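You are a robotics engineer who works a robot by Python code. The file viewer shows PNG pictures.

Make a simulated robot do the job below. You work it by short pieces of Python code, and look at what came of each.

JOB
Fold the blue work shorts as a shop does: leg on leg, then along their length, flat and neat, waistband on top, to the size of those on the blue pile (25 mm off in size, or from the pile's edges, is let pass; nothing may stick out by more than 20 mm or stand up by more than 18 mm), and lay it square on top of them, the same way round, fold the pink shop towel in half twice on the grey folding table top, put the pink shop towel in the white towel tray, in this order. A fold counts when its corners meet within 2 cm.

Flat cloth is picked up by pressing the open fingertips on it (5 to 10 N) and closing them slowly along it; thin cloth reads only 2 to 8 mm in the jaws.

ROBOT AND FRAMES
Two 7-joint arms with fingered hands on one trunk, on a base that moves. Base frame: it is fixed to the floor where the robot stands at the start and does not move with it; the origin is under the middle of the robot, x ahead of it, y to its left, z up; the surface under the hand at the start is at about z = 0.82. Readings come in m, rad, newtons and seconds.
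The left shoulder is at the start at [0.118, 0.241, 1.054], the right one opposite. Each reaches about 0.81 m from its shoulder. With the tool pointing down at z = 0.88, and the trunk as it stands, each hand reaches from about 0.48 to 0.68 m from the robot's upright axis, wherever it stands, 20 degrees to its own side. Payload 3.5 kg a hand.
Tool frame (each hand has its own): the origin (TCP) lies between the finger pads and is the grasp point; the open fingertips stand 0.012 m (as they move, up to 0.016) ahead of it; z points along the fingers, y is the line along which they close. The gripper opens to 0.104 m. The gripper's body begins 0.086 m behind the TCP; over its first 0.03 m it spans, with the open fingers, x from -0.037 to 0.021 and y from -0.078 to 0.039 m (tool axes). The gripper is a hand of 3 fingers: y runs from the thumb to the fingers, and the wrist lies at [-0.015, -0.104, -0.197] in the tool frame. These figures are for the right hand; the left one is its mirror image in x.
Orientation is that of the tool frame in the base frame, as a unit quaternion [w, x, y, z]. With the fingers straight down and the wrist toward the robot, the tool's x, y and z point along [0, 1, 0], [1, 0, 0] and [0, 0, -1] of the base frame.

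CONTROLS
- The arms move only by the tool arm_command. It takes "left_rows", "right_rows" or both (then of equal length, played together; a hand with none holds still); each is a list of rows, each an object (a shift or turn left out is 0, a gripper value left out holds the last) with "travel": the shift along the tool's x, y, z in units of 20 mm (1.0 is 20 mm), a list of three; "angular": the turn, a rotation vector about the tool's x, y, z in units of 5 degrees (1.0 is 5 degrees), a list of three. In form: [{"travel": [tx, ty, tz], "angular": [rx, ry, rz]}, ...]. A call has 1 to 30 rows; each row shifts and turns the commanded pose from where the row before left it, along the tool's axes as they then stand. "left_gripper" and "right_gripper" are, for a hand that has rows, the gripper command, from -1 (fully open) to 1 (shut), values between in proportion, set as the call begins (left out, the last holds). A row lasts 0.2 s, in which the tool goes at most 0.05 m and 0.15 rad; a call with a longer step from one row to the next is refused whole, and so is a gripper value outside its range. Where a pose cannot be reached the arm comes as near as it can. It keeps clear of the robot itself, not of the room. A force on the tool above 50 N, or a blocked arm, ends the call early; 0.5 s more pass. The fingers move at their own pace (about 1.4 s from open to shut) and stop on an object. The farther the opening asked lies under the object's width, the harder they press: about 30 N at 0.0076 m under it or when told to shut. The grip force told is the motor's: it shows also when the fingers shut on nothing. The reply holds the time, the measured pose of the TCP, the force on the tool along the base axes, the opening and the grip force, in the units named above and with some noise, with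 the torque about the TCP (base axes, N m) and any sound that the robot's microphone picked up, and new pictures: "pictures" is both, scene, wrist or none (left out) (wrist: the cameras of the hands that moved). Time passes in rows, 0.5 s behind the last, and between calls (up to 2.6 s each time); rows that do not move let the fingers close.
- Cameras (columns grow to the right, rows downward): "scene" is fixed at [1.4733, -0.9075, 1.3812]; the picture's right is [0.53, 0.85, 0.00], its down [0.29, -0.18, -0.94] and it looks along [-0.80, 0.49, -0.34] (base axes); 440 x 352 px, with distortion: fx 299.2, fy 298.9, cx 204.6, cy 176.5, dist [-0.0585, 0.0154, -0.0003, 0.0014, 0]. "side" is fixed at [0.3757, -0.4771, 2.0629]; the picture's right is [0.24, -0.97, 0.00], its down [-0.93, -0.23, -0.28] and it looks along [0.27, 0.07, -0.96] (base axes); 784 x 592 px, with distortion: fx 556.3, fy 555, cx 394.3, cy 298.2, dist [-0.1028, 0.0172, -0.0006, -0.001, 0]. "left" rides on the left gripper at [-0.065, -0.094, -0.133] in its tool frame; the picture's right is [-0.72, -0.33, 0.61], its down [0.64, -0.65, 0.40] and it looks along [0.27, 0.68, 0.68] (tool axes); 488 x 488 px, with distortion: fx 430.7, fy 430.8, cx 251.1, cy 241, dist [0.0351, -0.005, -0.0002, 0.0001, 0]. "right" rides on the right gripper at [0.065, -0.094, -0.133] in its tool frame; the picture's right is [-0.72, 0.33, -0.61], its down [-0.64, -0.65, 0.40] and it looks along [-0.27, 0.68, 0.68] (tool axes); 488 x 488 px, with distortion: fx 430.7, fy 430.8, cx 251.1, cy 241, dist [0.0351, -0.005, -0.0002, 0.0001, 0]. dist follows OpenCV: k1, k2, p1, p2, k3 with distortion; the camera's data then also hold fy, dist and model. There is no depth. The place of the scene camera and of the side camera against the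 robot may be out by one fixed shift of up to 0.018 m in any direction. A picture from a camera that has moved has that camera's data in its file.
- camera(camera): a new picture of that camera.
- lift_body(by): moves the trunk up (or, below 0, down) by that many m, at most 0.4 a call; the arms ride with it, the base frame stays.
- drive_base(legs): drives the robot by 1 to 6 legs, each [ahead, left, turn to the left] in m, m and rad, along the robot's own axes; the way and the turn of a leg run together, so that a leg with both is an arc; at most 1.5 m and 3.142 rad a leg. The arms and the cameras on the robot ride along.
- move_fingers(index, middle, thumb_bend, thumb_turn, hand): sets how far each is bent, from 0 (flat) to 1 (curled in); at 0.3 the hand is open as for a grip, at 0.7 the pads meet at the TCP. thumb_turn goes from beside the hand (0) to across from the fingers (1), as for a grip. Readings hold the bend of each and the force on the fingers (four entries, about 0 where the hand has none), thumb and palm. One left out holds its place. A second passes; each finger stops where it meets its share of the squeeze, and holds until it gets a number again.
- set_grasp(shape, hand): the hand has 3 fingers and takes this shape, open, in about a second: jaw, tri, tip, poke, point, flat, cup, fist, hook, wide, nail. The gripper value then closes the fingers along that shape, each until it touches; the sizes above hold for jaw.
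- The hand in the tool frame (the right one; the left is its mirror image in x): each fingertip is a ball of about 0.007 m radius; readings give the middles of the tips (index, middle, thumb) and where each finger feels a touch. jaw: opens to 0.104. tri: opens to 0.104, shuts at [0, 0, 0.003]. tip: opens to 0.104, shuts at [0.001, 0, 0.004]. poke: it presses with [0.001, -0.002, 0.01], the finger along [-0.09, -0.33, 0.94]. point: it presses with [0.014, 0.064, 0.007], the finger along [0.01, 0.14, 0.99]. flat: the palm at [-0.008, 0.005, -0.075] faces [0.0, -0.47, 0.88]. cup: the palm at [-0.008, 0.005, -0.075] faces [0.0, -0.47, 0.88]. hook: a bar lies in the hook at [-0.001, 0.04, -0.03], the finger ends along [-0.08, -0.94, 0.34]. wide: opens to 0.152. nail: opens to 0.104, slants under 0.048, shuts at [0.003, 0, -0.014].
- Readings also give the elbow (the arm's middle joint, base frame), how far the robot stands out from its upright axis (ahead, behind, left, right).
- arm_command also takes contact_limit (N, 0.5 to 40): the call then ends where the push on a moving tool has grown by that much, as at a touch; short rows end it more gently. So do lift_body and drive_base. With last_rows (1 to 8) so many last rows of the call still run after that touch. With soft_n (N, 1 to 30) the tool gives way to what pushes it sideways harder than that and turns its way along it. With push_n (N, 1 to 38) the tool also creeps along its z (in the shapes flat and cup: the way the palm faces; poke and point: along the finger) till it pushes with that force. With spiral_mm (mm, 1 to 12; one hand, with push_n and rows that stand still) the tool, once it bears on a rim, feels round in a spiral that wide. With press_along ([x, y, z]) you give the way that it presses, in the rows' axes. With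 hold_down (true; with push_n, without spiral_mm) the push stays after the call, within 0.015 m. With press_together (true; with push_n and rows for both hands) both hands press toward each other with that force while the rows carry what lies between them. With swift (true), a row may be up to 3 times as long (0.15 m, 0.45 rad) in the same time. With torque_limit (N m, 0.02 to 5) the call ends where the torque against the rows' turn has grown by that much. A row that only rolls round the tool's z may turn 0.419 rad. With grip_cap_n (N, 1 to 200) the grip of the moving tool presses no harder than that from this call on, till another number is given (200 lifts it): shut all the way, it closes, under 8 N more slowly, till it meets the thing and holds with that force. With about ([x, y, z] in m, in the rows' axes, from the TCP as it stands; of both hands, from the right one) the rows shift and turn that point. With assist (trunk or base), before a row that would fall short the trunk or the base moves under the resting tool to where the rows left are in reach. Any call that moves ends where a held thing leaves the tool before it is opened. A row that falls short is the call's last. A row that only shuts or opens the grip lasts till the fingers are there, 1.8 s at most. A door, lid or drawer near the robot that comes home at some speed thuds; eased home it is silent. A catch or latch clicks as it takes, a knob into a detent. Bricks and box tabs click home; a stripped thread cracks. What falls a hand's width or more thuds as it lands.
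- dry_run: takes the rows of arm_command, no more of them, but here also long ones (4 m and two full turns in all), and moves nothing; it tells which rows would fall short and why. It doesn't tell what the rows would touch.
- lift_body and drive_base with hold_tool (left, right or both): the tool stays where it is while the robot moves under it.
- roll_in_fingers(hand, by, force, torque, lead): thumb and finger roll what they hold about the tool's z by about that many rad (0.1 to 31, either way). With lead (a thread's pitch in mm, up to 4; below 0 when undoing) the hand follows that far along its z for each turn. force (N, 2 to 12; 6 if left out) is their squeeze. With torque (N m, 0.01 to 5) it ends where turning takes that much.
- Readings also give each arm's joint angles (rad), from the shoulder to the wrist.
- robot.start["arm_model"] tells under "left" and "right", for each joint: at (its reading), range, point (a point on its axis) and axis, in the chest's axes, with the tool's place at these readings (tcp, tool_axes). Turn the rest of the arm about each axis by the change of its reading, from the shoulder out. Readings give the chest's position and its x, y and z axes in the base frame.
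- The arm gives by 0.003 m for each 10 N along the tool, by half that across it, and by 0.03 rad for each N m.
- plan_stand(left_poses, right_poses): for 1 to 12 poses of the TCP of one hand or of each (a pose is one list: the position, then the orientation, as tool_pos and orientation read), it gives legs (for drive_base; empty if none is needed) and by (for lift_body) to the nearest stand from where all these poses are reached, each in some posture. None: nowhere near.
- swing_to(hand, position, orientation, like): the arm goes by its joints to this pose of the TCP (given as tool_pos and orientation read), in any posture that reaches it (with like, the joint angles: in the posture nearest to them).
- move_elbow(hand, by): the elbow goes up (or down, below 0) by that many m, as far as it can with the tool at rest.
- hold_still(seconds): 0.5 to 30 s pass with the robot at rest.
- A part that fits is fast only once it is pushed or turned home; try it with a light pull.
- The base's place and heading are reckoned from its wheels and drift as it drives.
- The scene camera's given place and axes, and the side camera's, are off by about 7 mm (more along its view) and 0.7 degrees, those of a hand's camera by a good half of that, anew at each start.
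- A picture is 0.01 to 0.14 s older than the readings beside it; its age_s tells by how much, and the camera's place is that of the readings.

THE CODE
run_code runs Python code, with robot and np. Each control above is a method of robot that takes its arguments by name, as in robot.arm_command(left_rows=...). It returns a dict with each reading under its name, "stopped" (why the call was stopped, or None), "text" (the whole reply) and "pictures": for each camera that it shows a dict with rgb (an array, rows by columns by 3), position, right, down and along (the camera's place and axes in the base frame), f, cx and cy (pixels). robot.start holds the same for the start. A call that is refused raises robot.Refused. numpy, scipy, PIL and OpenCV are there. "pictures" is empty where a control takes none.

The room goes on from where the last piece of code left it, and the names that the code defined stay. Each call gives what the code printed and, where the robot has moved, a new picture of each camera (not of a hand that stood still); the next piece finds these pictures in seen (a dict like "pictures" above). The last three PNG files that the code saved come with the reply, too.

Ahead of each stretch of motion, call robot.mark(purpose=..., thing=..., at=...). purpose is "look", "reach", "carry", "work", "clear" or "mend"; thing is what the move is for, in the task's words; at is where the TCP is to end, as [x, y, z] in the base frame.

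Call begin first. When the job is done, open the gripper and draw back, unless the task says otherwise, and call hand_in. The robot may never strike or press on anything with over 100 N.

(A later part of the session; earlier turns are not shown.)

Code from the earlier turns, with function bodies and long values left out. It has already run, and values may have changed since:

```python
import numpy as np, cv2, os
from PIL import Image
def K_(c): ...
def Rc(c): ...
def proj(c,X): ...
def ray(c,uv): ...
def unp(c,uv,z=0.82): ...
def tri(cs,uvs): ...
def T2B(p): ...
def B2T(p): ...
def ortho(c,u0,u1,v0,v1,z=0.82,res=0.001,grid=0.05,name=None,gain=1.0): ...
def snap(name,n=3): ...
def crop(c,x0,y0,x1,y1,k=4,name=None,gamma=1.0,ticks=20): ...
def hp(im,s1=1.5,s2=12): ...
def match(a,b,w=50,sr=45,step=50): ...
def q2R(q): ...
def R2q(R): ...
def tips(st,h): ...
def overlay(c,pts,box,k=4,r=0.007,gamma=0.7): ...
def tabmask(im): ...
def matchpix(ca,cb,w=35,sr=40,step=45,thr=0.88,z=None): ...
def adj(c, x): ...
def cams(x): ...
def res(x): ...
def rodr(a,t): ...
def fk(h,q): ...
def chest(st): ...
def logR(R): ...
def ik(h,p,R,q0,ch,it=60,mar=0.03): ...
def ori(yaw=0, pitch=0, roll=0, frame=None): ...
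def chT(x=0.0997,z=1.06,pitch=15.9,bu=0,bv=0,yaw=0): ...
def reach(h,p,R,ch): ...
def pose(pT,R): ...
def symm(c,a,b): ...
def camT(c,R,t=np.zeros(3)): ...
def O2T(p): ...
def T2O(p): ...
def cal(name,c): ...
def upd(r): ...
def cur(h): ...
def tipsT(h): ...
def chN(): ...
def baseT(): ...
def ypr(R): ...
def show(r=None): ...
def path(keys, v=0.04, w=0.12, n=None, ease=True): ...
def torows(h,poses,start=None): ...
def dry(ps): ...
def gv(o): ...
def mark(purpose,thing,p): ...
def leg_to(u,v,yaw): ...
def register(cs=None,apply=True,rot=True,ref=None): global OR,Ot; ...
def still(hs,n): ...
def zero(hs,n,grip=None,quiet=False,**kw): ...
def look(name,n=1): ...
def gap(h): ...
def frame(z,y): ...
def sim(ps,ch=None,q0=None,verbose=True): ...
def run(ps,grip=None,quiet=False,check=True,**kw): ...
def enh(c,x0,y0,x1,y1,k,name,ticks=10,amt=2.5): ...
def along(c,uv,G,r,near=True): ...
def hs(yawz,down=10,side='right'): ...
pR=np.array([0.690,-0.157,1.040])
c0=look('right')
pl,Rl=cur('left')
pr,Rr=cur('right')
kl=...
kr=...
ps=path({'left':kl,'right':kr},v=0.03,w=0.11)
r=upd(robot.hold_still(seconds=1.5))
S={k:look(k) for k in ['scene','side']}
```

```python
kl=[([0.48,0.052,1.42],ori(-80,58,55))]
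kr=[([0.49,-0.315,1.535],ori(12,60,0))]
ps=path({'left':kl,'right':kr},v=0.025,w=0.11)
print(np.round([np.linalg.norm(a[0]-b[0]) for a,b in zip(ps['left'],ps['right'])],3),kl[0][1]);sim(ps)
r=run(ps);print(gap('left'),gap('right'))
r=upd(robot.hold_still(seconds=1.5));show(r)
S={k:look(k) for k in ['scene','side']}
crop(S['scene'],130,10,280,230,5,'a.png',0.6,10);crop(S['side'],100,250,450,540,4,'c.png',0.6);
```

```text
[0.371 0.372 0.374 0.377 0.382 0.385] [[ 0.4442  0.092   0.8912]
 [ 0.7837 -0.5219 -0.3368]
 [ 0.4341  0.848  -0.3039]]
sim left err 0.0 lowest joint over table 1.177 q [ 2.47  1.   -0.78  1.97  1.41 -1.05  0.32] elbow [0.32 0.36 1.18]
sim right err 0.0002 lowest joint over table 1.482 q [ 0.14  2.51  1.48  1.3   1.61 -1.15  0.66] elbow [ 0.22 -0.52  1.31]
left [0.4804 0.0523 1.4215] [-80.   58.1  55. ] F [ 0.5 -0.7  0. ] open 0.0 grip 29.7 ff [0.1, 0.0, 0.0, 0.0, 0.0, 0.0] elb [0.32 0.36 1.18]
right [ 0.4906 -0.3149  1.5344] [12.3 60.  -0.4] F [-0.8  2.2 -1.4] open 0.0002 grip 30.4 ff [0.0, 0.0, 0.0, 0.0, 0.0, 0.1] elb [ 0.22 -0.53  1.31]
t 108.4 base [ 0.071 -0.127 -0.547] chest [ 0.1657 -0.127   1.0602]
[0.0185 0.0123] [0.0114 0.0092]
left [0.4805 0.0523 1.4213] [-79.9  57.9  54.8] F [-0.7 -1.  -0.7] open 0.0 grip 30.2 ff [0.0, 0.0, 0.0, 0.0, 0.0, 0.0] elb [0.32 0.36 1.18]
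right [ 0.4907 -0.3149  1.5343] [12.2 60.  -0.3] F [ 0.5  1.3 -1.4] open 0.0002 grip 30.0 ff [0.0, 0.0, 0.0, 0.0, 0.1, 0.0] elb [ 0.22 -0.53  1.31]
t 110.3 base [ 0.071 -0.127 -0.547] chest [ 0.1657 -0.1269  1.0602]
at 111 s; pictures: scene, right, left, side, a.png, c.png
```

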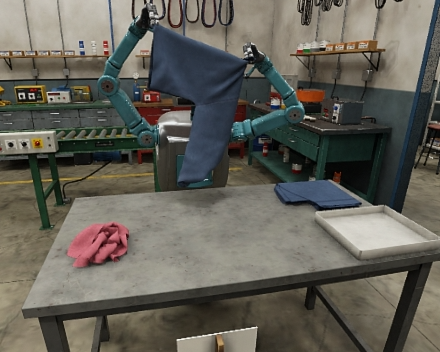

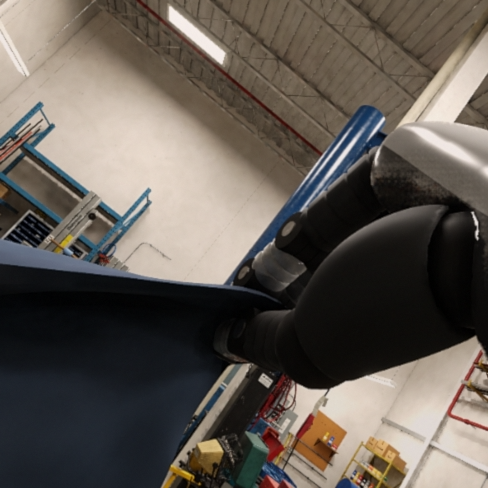

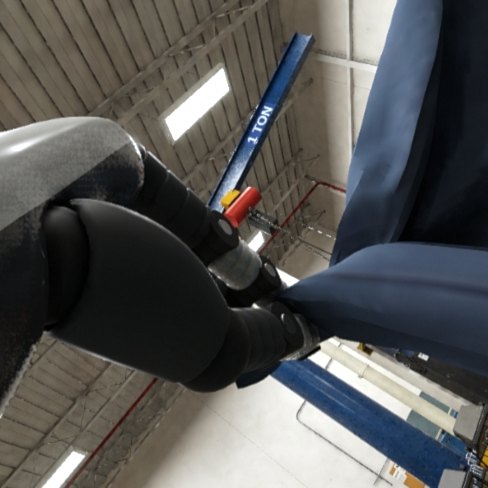

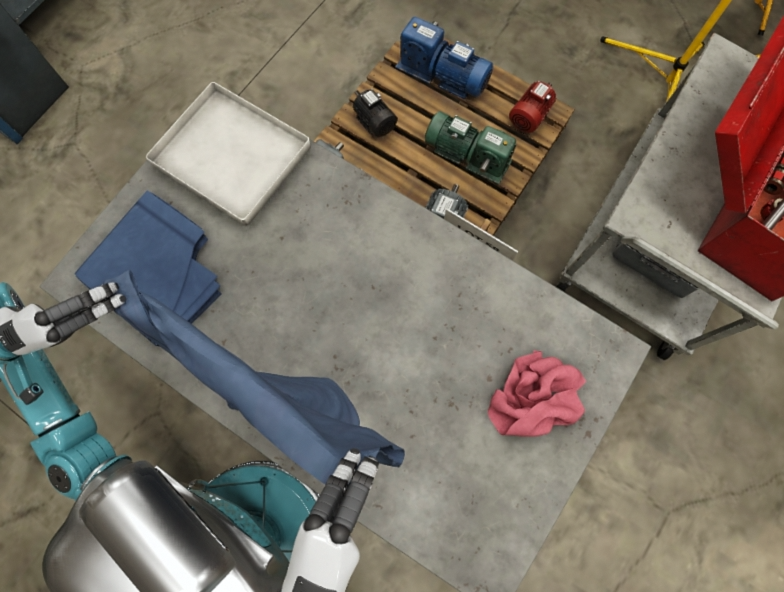

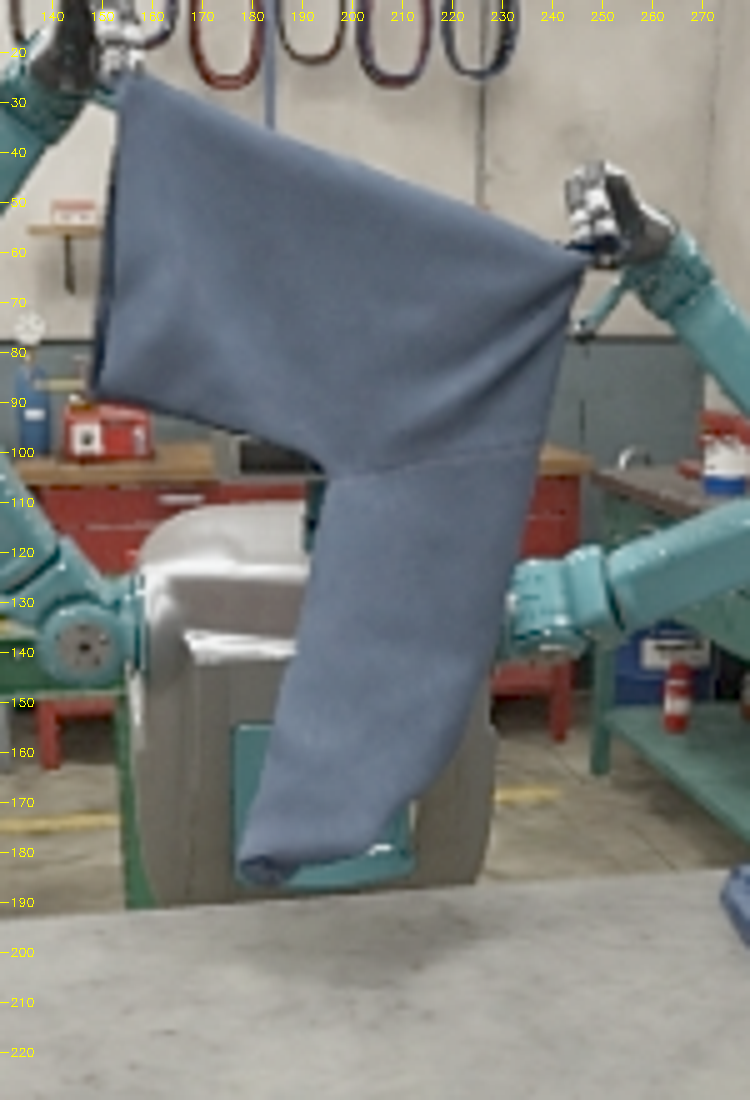

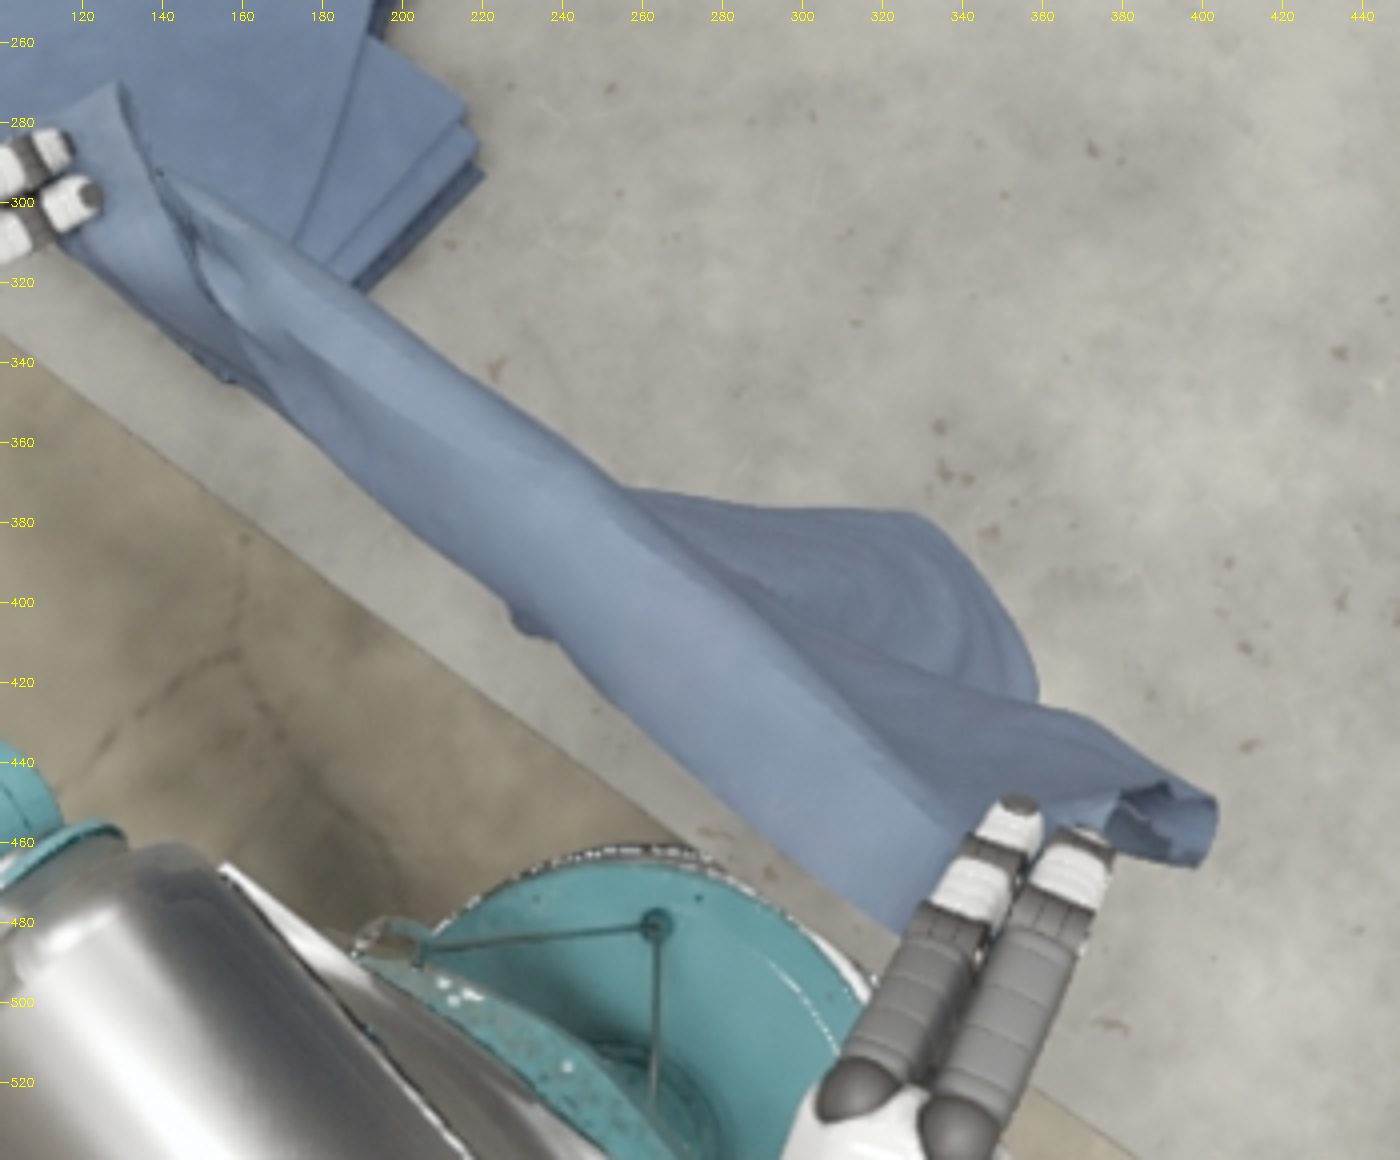

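```python
kl=[([0.465,-0.02,1.39],ori(-78,57,52)),([0.455,-0.075,1.335],ori(-76,55,48)),([0.47,-0.02,1.29],ori(-74,52,42)),([0.50,0.08,1.225],ori(-72,48,35))]
kr=[([0.475,-0.385,1.50],ori(12,60,0)),([0.465,-0.44,1.44],ori(12,56,0)),([0.49,-0.39,1.355],ori(10,48,0)),([0.53,-0.298,1.24],ori(8,38,0))]
ps=path({'left':kl,'right':kr},v=0.022,w=0.11)
print(np.round([np.linalg.norm(a[0]-b[0]) for a,b in zip(ps['left'],ps['right'])],3));sim(ps)
mark('work','blue work shorts',kr[-1][0])
r=run(ps);print(gap('left'),gap('right'))
S={k:look(k) for k in ['scene','side']}
crop(S['scene'],130,60,280,230,6,'a.png',0.6,10);crop(S['side'],150,280,450,540,4,'c.png',0.6);
```

```text
[0.384 0.383 0.382 0.381 0.381 0.381 0.381 0.38  0.378 0.377 0.377 0.376 0.376 0.376 0.376 0.377 0.377 0.378 0.379 0.379]
sim left err 0.0002 lowest joint over table 1.11 q [ 2.06  1.52 -0.83  2.31  1.85 -0.68 -0.01] elbow [0.22 0.41 1.08]
sim right err 0.0003 lowest joint over table 1.331 q [ 0.03  2.21  1.29  2.2   1.46 -1.21  1.24] elbow [ 0.24 -0.59  1.25]
left [0.4997 0.0802 1.2237] [-72.1  48.2  35.2] F [-0.3 -1.2 -0.5] open 0.0 grip 30.1 ff [0.1, 0.0, 0.0, 0.1, 0.1, 0.1] elb [0.22 0.41 1.08]
right [ 0.5272 -0.2979  1.2407] [ 8.  38.4  0.3] F [ 0.4  0.8 -0.8] open 0.0002 grip 29.7 ff [0.1, 0.0, 0.0, 0.0, 0.0, 0.0] elb [ 0.24 -0.59  1.25]
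t 115.1 base [ 0.071 -0.127 -0.547] chest [ 0.1655 -0.127   1.0604]
[0.0178 0.0123] [0.01   0.0078]
at 116 s; pictures: scene, right, left, side, a.png, c.png
```

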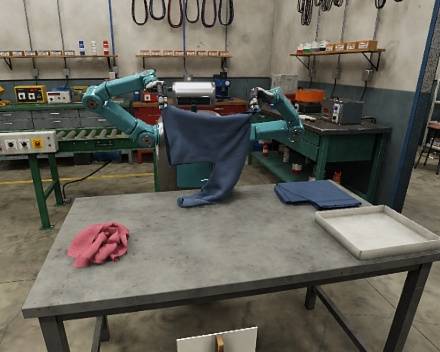

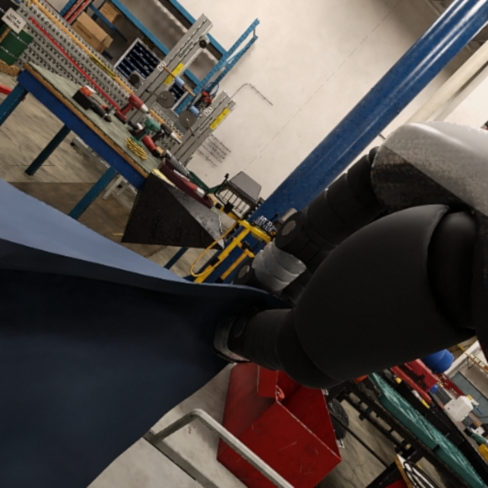

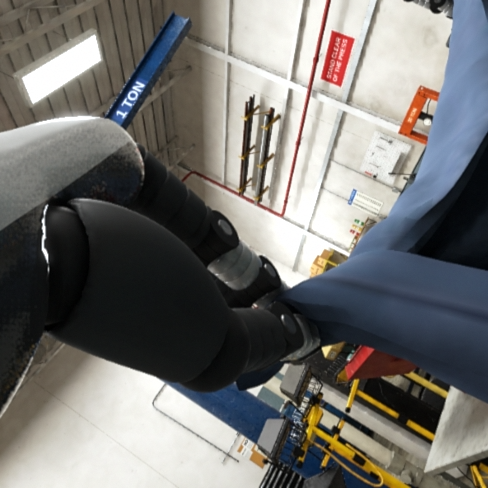

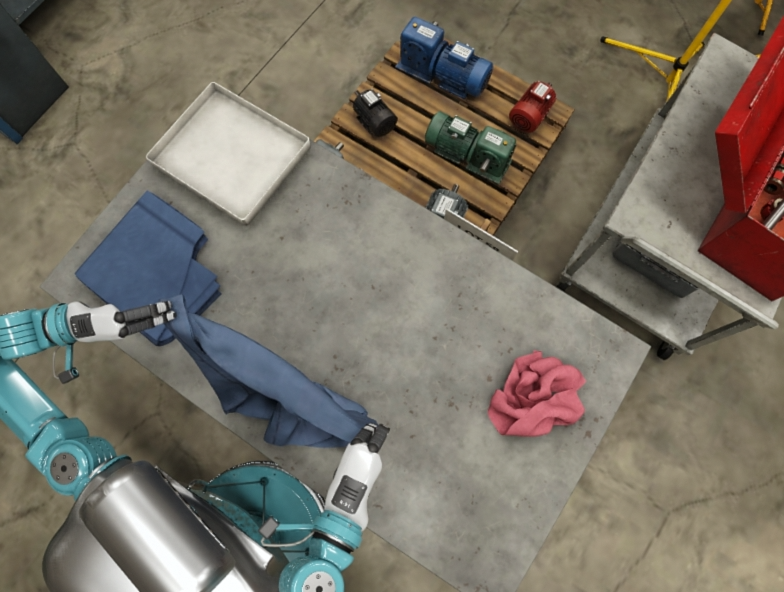

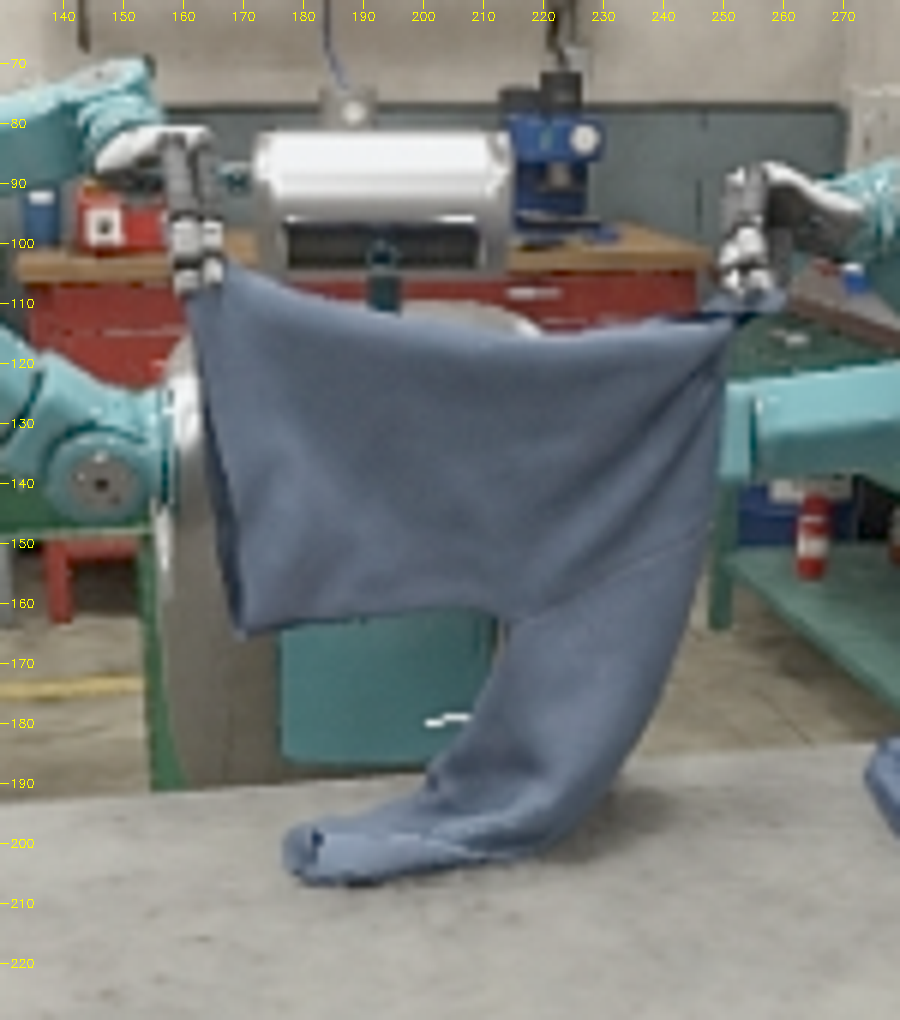

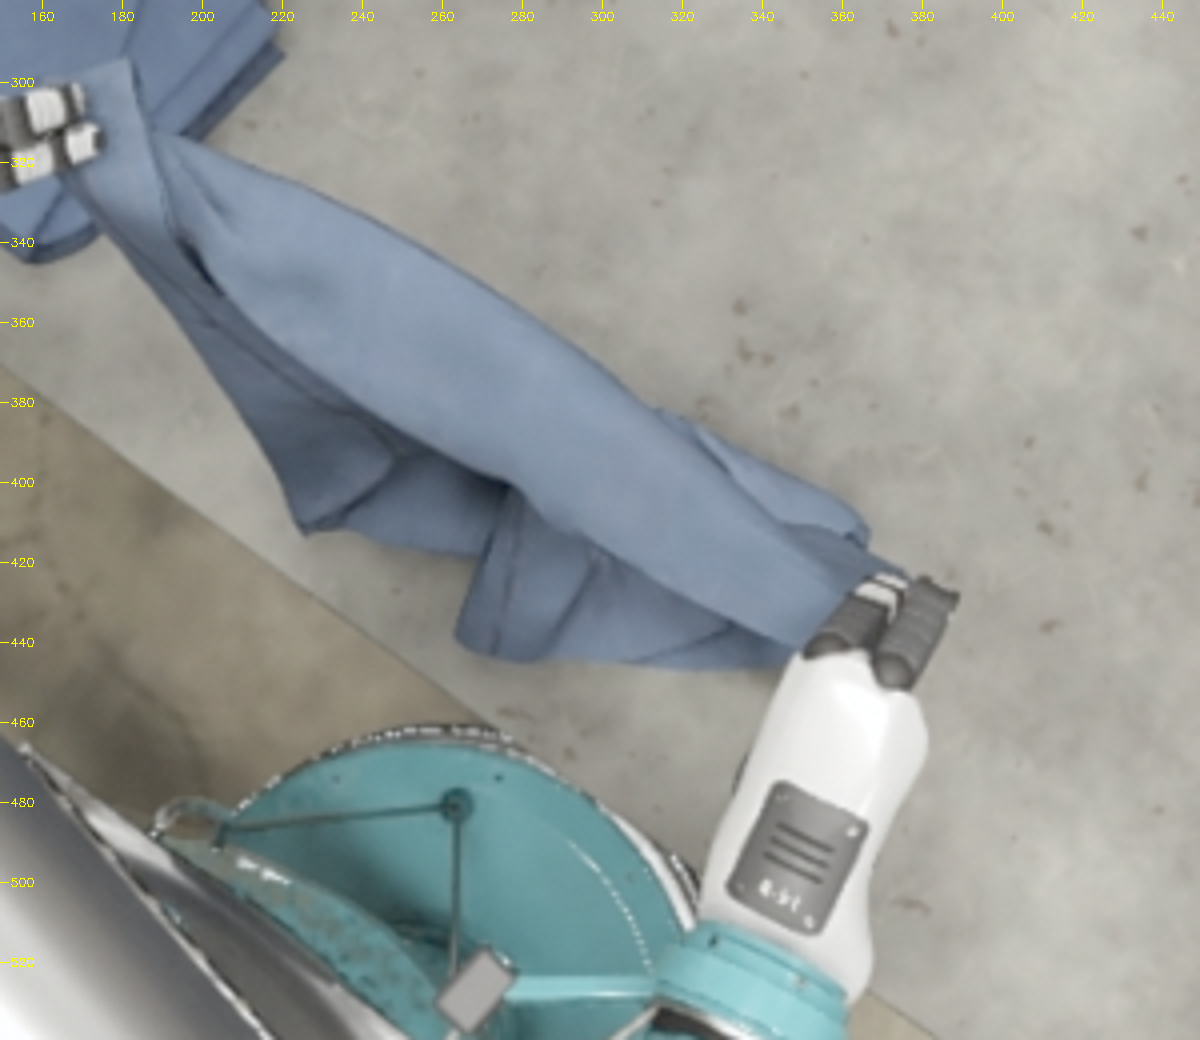

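```python
def chAt(bu,bv,yaw):
    return chT(0.0955,1.059,15.9,bu,bv,yaw)
def lay_keys(uL,uR,vL,vR):
    pl=cur('left')[0];pr=cur('right')[0]
    kl=[([0.57,vL+0.003,1.10],ori(-68,42,22)),([0.5*(0.57+uL)-0.01,vL,0.95],ori(-62,34,8)),([uL-0.015,vL,0.865],ori(-60,30,0)),([uL,vL,0.848],ori(-60,30,0))]
    kr=[([0.615,vR,1.115],ori(12,28,0)),([0.5*(0.615+uR)-0.005,vR,0.96],ori(15,15,0)),([uR-0.018,vR,0.862],ori(15,8,0)),([uR,vR,0.842],ori(15,6,0))]
    return kl,kr
kl,kr=lay_keys(0.765,0.845,0.075,-0.297)
ps=path({'left':kl,'right':kr},v=0.025,w=0.11)
print(np.round([np.linalg.norm(a[0]-b[0]) for a,b in zip(ps['left'],ps['right'])],3))
for b in [(0.071,-0.127,12),(0.10,-0.10,10),(0.11,-0.08,12),(0.13,-0.10,5),(0.10,-0.12,15)]:
    print(b);sim(ps,chAt(*b))
```

```text
[0.379 0.379 0.379 0.378 0.378 0.378 0.378 0.378 0.378 0.378 0.378 0.378 0.378 0.378 0.378 0.379 0.379 0.379 0.379 0.38  0.38  0.381]
(0.071, -0.127, 12)
sim left err 0.0001 lowest joint over table 0.963 q [ 1.54  0.26 -1.02  0.64  2.11 -1.03 -1.29] elbow [0.4  0.24 0.98]
sim right err 0.0001 lowest joint over table 1.027 q [-0.95  2.4   0.86  1.3   1.49 -0.54  0.68] elbow [ 0.5  -0.47  1.12]
(0.1, -0.1, 10)
sim left err 0.0 lowest joint over table 0.951 q [ 1.45  0.46 -1.08  1.08  2.04 -0.85 -1.05] elbow [0.41 0.31 0.96]
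sim right err 0.0001 lowest joint over table 1.027 q [-0.89  2.35  0.82  1.43  1.41 -0.52  0.74] elbow [ 0.5  -0.48  1.12]
(0.11, -0.08, 12)
sim left err 0.0 lowest joint over table 0.95 q [ 1.45  0.41 -1.11  1.11  2.01 -0.8  -1.  ] elbow [0.42 0.33 0.96]
sim right err 0.0001 lowest joint over table 1.027 q [-0.81  2.23  0.74  1.52  1.39 -0.51  0.74] elbow [ 0.5  -0.47  1.13]
(0.13, -0.1, 5)
sim left err 0.0 lowest joint over table 0.955 q [ 1.39  0.75 -1.12  1.42  2.06 -0.71 -0.93] elbow [0.43 0.35 0.96]
sim right err 0.0001 lowest joint over table 1.027 q [-0.9   2.43  0.86  1.5   1.33 -0.54  0.85] elbow [ 0.51 -0.49  1.13]
(0.1, -0.12, 15)
sim left err 0.0 lowest joint over table 0.955 q [ 1.49  0.29 -1.06  0.85  2.07 -0.95 -1.18] elbow [0.41 0.28 0.96]
sim right err 0.0001 lowest joint over table 1.027 q [-0.81  2.23  0.75  1.54  1.3  -0.55  0.86] elbow [ 0.51 -0.49  1.13]
at 116 s; pictures: none, as the robot has not moved
```

```python
mark('work','blue work shorts',kr[-1][0])
r=upd(robot.drive_base(legs=[leg_to(0.071,-0.127,12)],hold_tool='both'));show(r)
kl,kr=lay_keys(0.765,0.845,0.075,-0.297)
ps=path({'left':kl,'right':kr},v=0.025,w=0.11);sim(ps)
r=run(ps);print(gap('left'),gap('right'))
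S={k:look(k) for k in ['scene','side']}
ortho(S['side'],0.3,0.95,-0.55,0.3,z=0.825,res=0.0006,name='a.png',gain=1.4);crop(S['scene'],120,150,290,260,8,'b.png',0.7);
```

```text
left [0.4999 0.0802 1.2245] [-71.7  48.3  34.9] F [-0.  -0.5 -1.4] open 0.0 grip 29.8 ff [0.0, 0.1, 0.0, 0.0, 0.0, 0.0] elb [0.21 0.42 1.1 ]
right [ 0.5278 -0.2967  1.2394] [ 8.2 37.9  0.2] F [ 0.1  0.3 -1. ] open 0.0002 grip 30.3 ff [0.0, 0.0, 0.0, 0.1, 0.0, 0.1] elb [ 0.31 -0.59  1.21]
t 118.8 base [ 0.066 -0.123 12.46 ] chest [ 0.1625 -0.1046  1.0644]
sim left err 0.0002 lowest joint over table 0.967 q [ 1.54  0.23 -1.03  0.59  2.13 -1.03 -1.32] elbow [0.4  0.24 0.98]
sim right err 0.0001 lowest joint over table 1.027 q [-0.96  2.4   0.86  1.29  1.49 -0.52  0.67] elbow [ 0.5  -0.47  1.12]
left [0.7642 0.0745 0.8475] [-59.9  30.4  -0.3] F [0.1 0.  0.6] open 0.0 grip 29.9 ff [0.0, 0.1, 0.0, 0.1, 0.0, 0.1] elb [0.4  0.24 0.98]
right [ 0.8453 -0.2971  0.8427] [15.   5.8  0. ] F [-0.8 -0.5  0.1] open 0.0002 grip 30.4 ff [0.1, 0.0, 0.0, 0.0, 0.0, 0.1] elb [ 0.49 -0.47  1.12]
t 124.4 base [ 0.066 -0.123 12.46 ] chest [ 0.1617 -0.1047  1.0649]
[0.0166 0.0115] [0.0113 0.0083]
at 125 s; pictures: scene, right, left, side, a.png, b.png
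```

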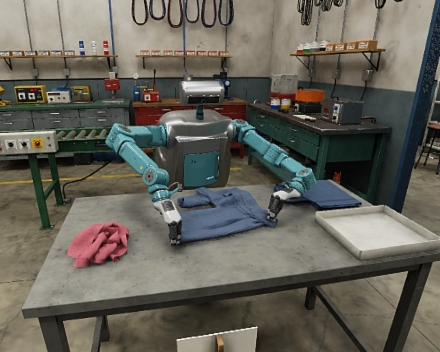

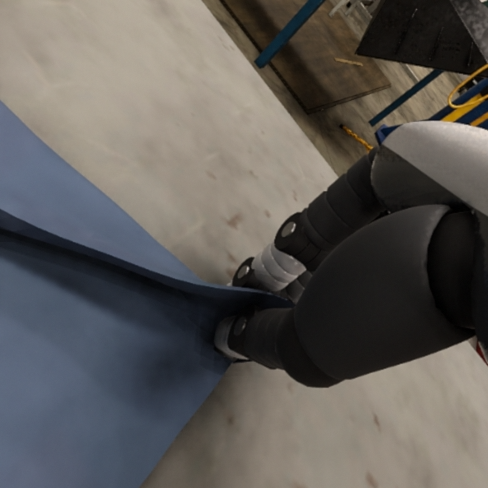

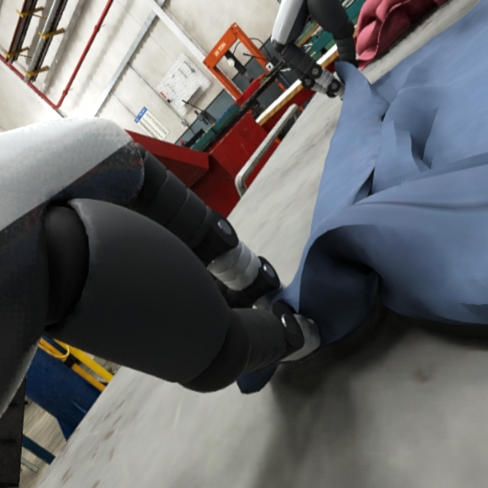

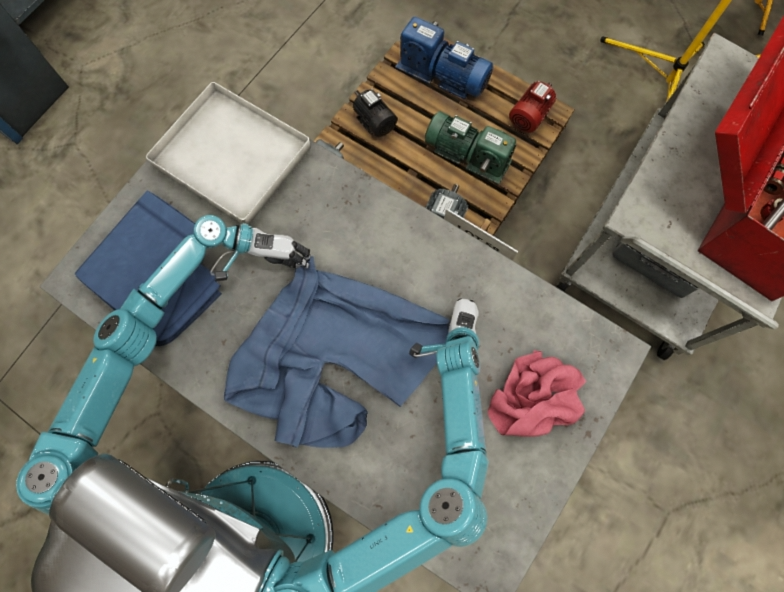

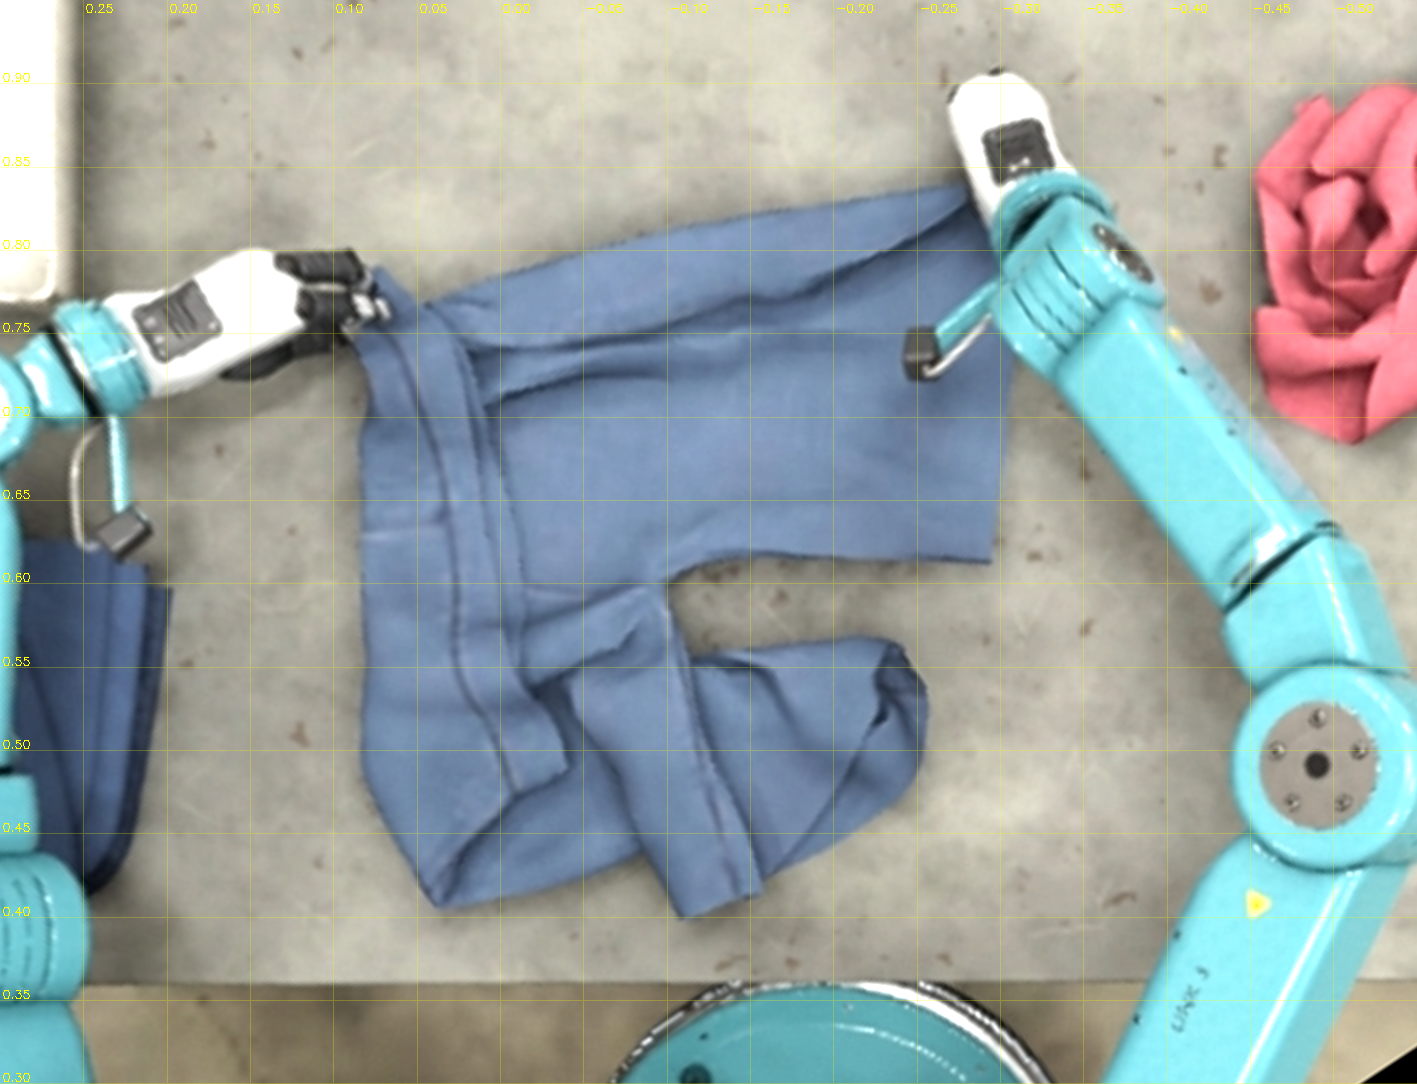

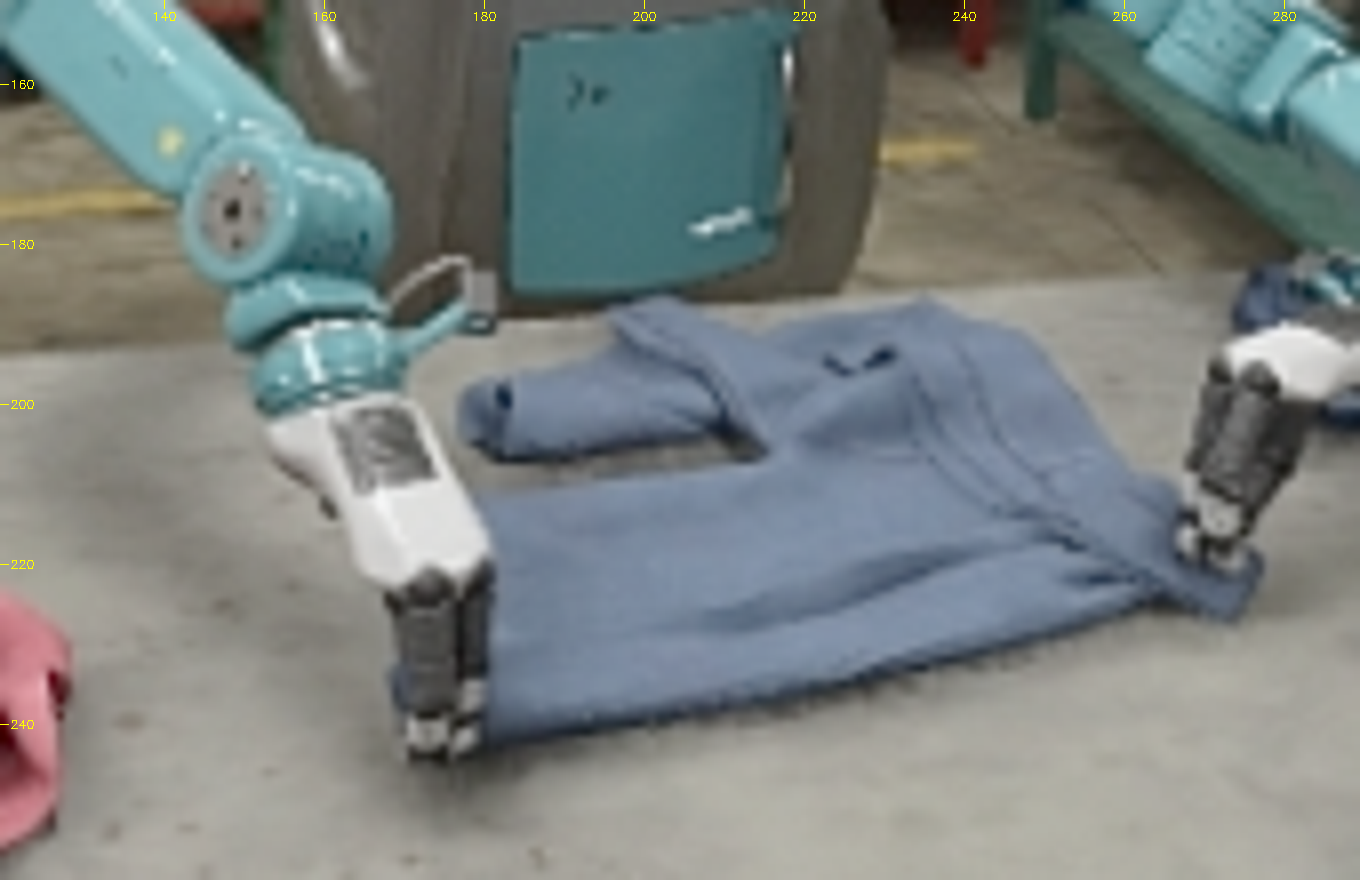

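```python
pr,Rr=cur('right')
kr=[(pr+[0.002,0,0.012],Rr),(pr+[-0.01,0,0.06],ori(18,8)),([0.70,-0.28,0.96],ori(42,18)),([0.54,-0.225,0.95],ori(70,30)),([0.485,-0.165,0.92],ori(80,35))]
ps=path({'right':kr},v=0.035,w=0.12);ps['right']=[cur('right')]*1+ps['right'];sim(ps)
mark('reach','blue work shorts',[0.49,-0.03,0.86])
r=run(ps,grip={'right':gv(0.05)})
S={k:look(k) for k in ['scene','side','right']}
ortho(S['side'],0.3,0.95,-0.55,0.3,z=0.825,res=0.0006,name='a.png',gain=1.4);crop(S['scene'],170,170,290,240,10,'b.png',0.7,10);crop(S['right'],0,0,488,488,2,'c.png',0.6);
```

```text
sim right err 0.0002 lowest joint over table 1.022 q [-0.75  1.69  0.83  2.5   2.21 -0.21 -0.8 ] elbow [ 0.35 -0.61  1.07]
left [0.7643 0.0747 0.8475] [-59.9  30.2  -0.3] F [-0.3  0.4  0.3] open 0.0 grip 29.8 ff [0.0, 0.0, 0.0, 0.0, 0.0, 0.0] elb [0.4  0.24 0.98]
right [ 0.4851 -0.1657  0.9189] [79.7 34.9 -0.3] F [ 0.5 -0.1 -0.4] open 0.0505 grip 0.1 ff [0.0, 0.0, 0.0, 0.0, 0.1, 0.0] elb [ 0.35 -0.61  1.07]
t 129.1 base [ 0.066 -0.123 12.46 ] chest [ 0.1622 -0.1051  1.0629]
at 129 s; pictures: scene, right, side, a.png, b.png, c.png
```

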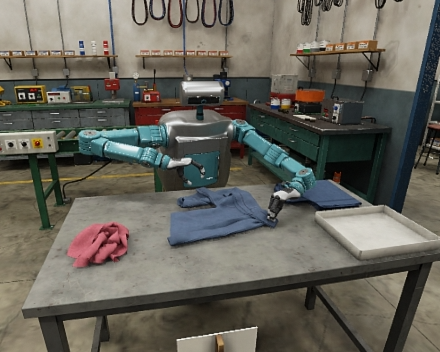

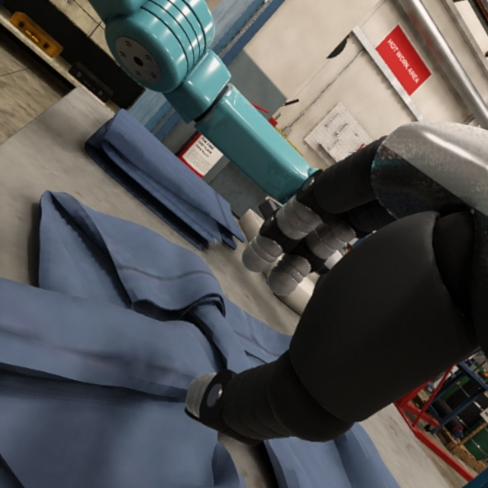

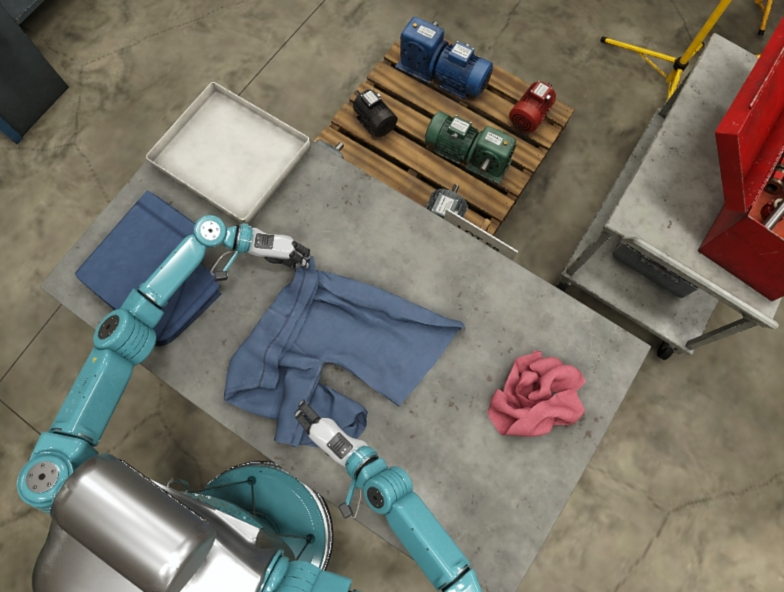

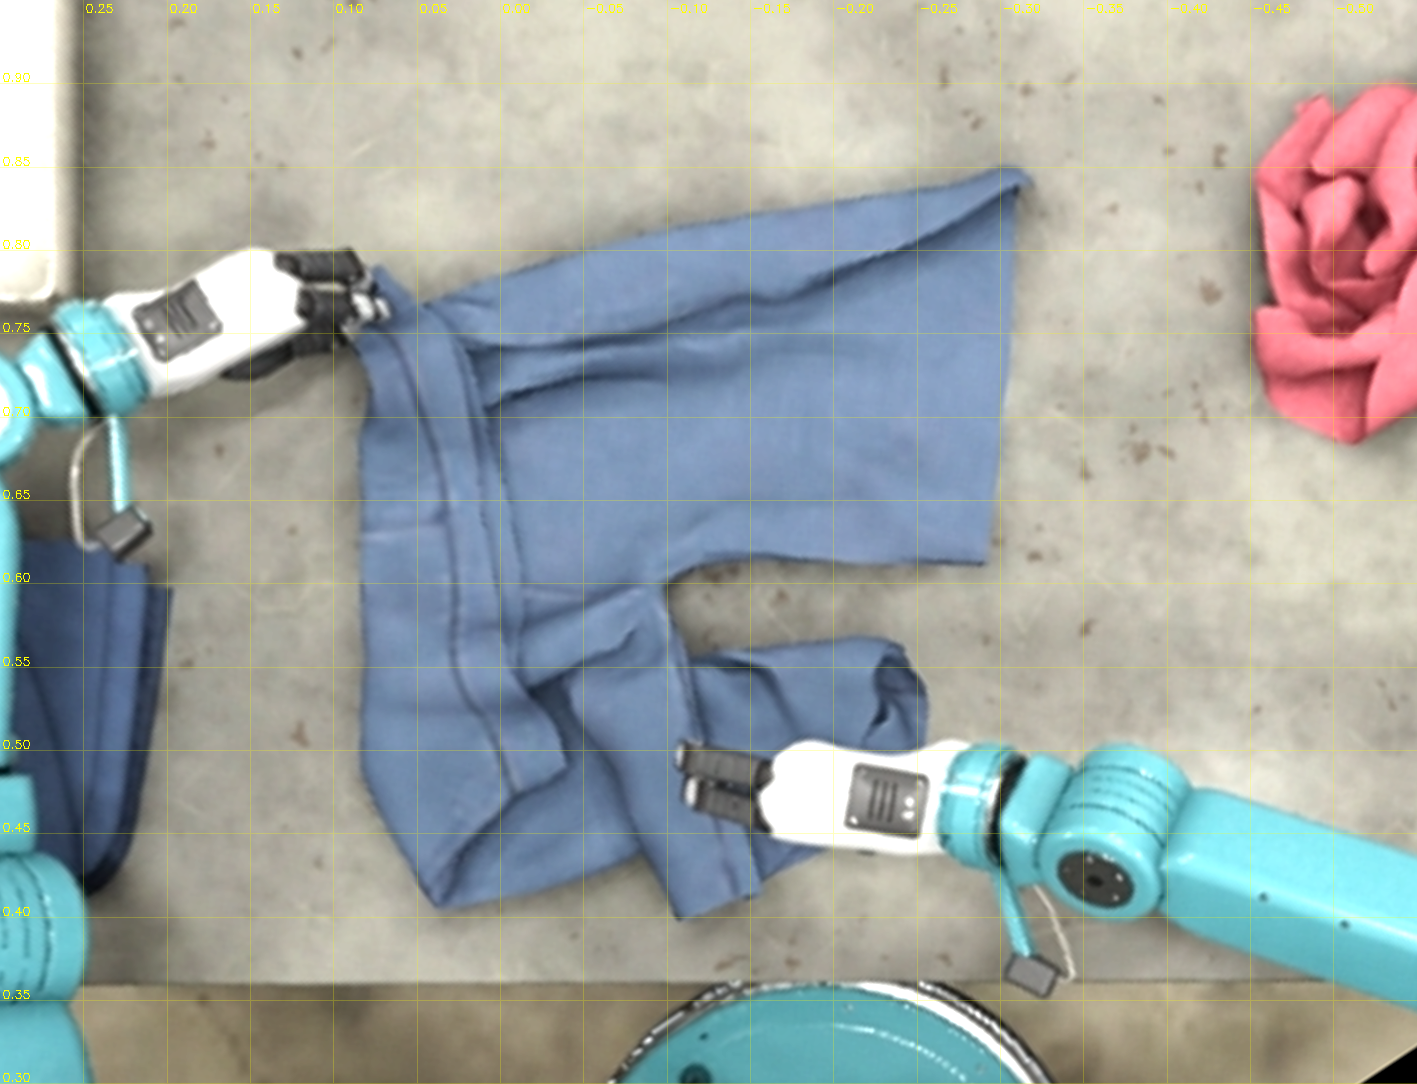

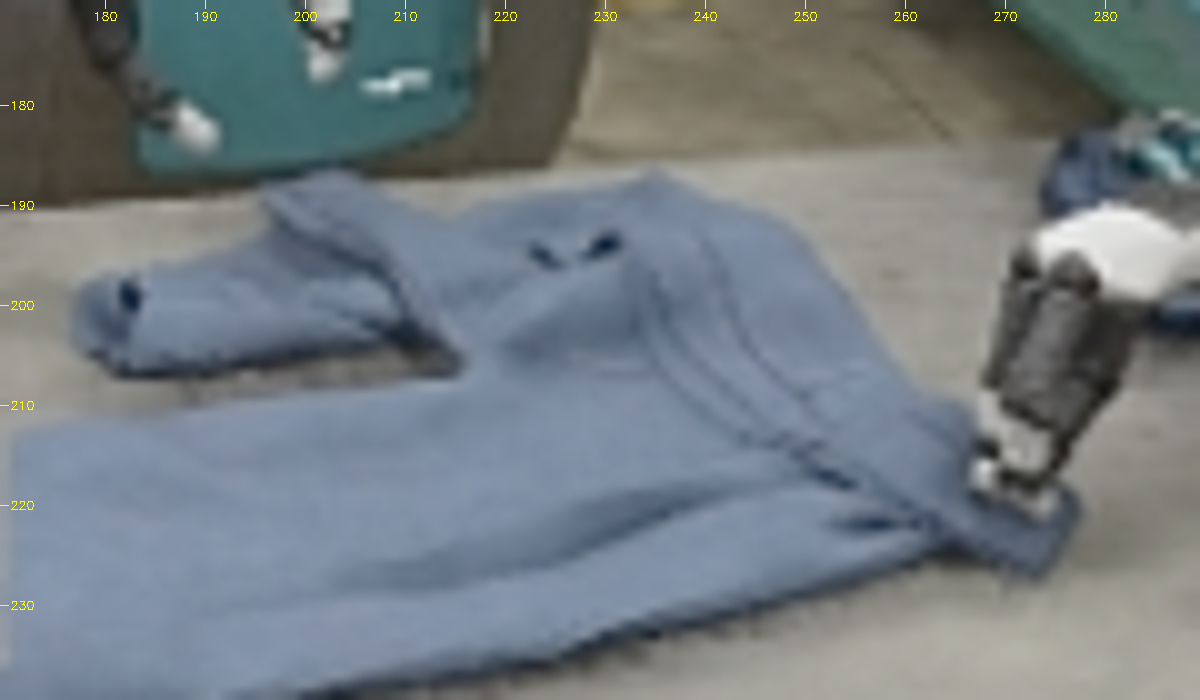

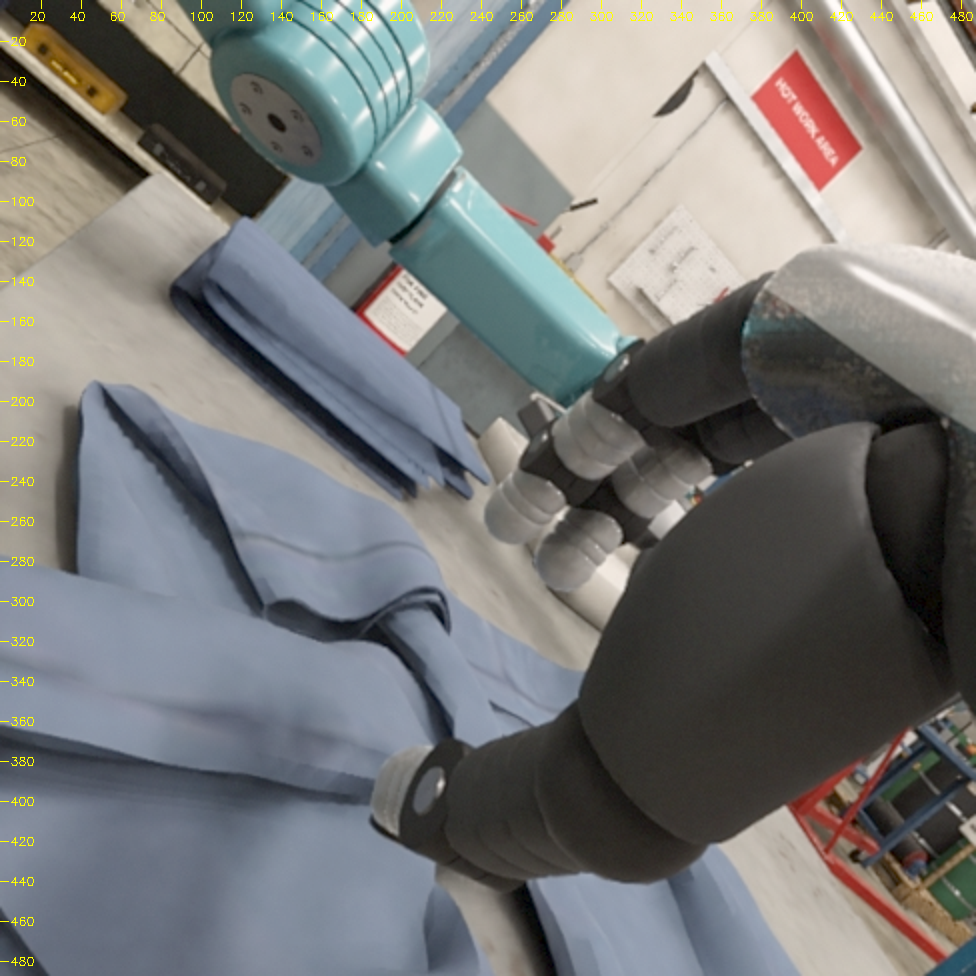

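```python
def o2px(c,u,v,z=0.825): return proj(c,[u,v,z])[0]
crop(S['right'],30,170,260,380,5,'a.png',0.55,10);crop(S['side'],215,340,325,450,9,'b.png',0.55,10)
for n,(o,px) in {'W1':((0.488,-0.041),(133,302)),'line':((0.474,-0.010),(117,268)),'foldtip':((0.405,0.035),(47,191)),'arch':((0.535,-0.019),(205,294)),'seamlow':((0.437,-0.085),(38,285))}.items():
    print(n,o2px(S['side'],*o),*tri([S['side'],S['right']],[o2px(S['side'],*o),px]))
register([S['right']],apply=False)
print(proj(S['side'],tipsT('right')),proj(S['scene'],tipsT('right')))
```

```text
W1 [274.1426 389.0579] [ 0.4896 -0.044   0.8347] [0.0016, 0.0016]
line [259.3463 386.441 ] [ 0.4749 -0.0127  0.8342] [0.0007, 0.0007]
foldtip [224.8105 400.6457] [0.4073 0.032  0.8343] [0.0016, 0.0016]
arch [278.7993 366.275 ] [ 0.5341 -0.0287  0.8631] [0.0002, 0.0002]
seamlow [276.3305 419.4401] [ 0.4338 -0.0859  0.8339] [0.0038, 0.0038]
no match
[[299.6296 411.0975]
 [306.0918 404.9039]
 [322.5126 428.5775]] [[202.2648 175.0921]
 [202.2036 176.4389]
 [190.1386 183.3192]]
at 129 s; pictures: a.png, b.png
```

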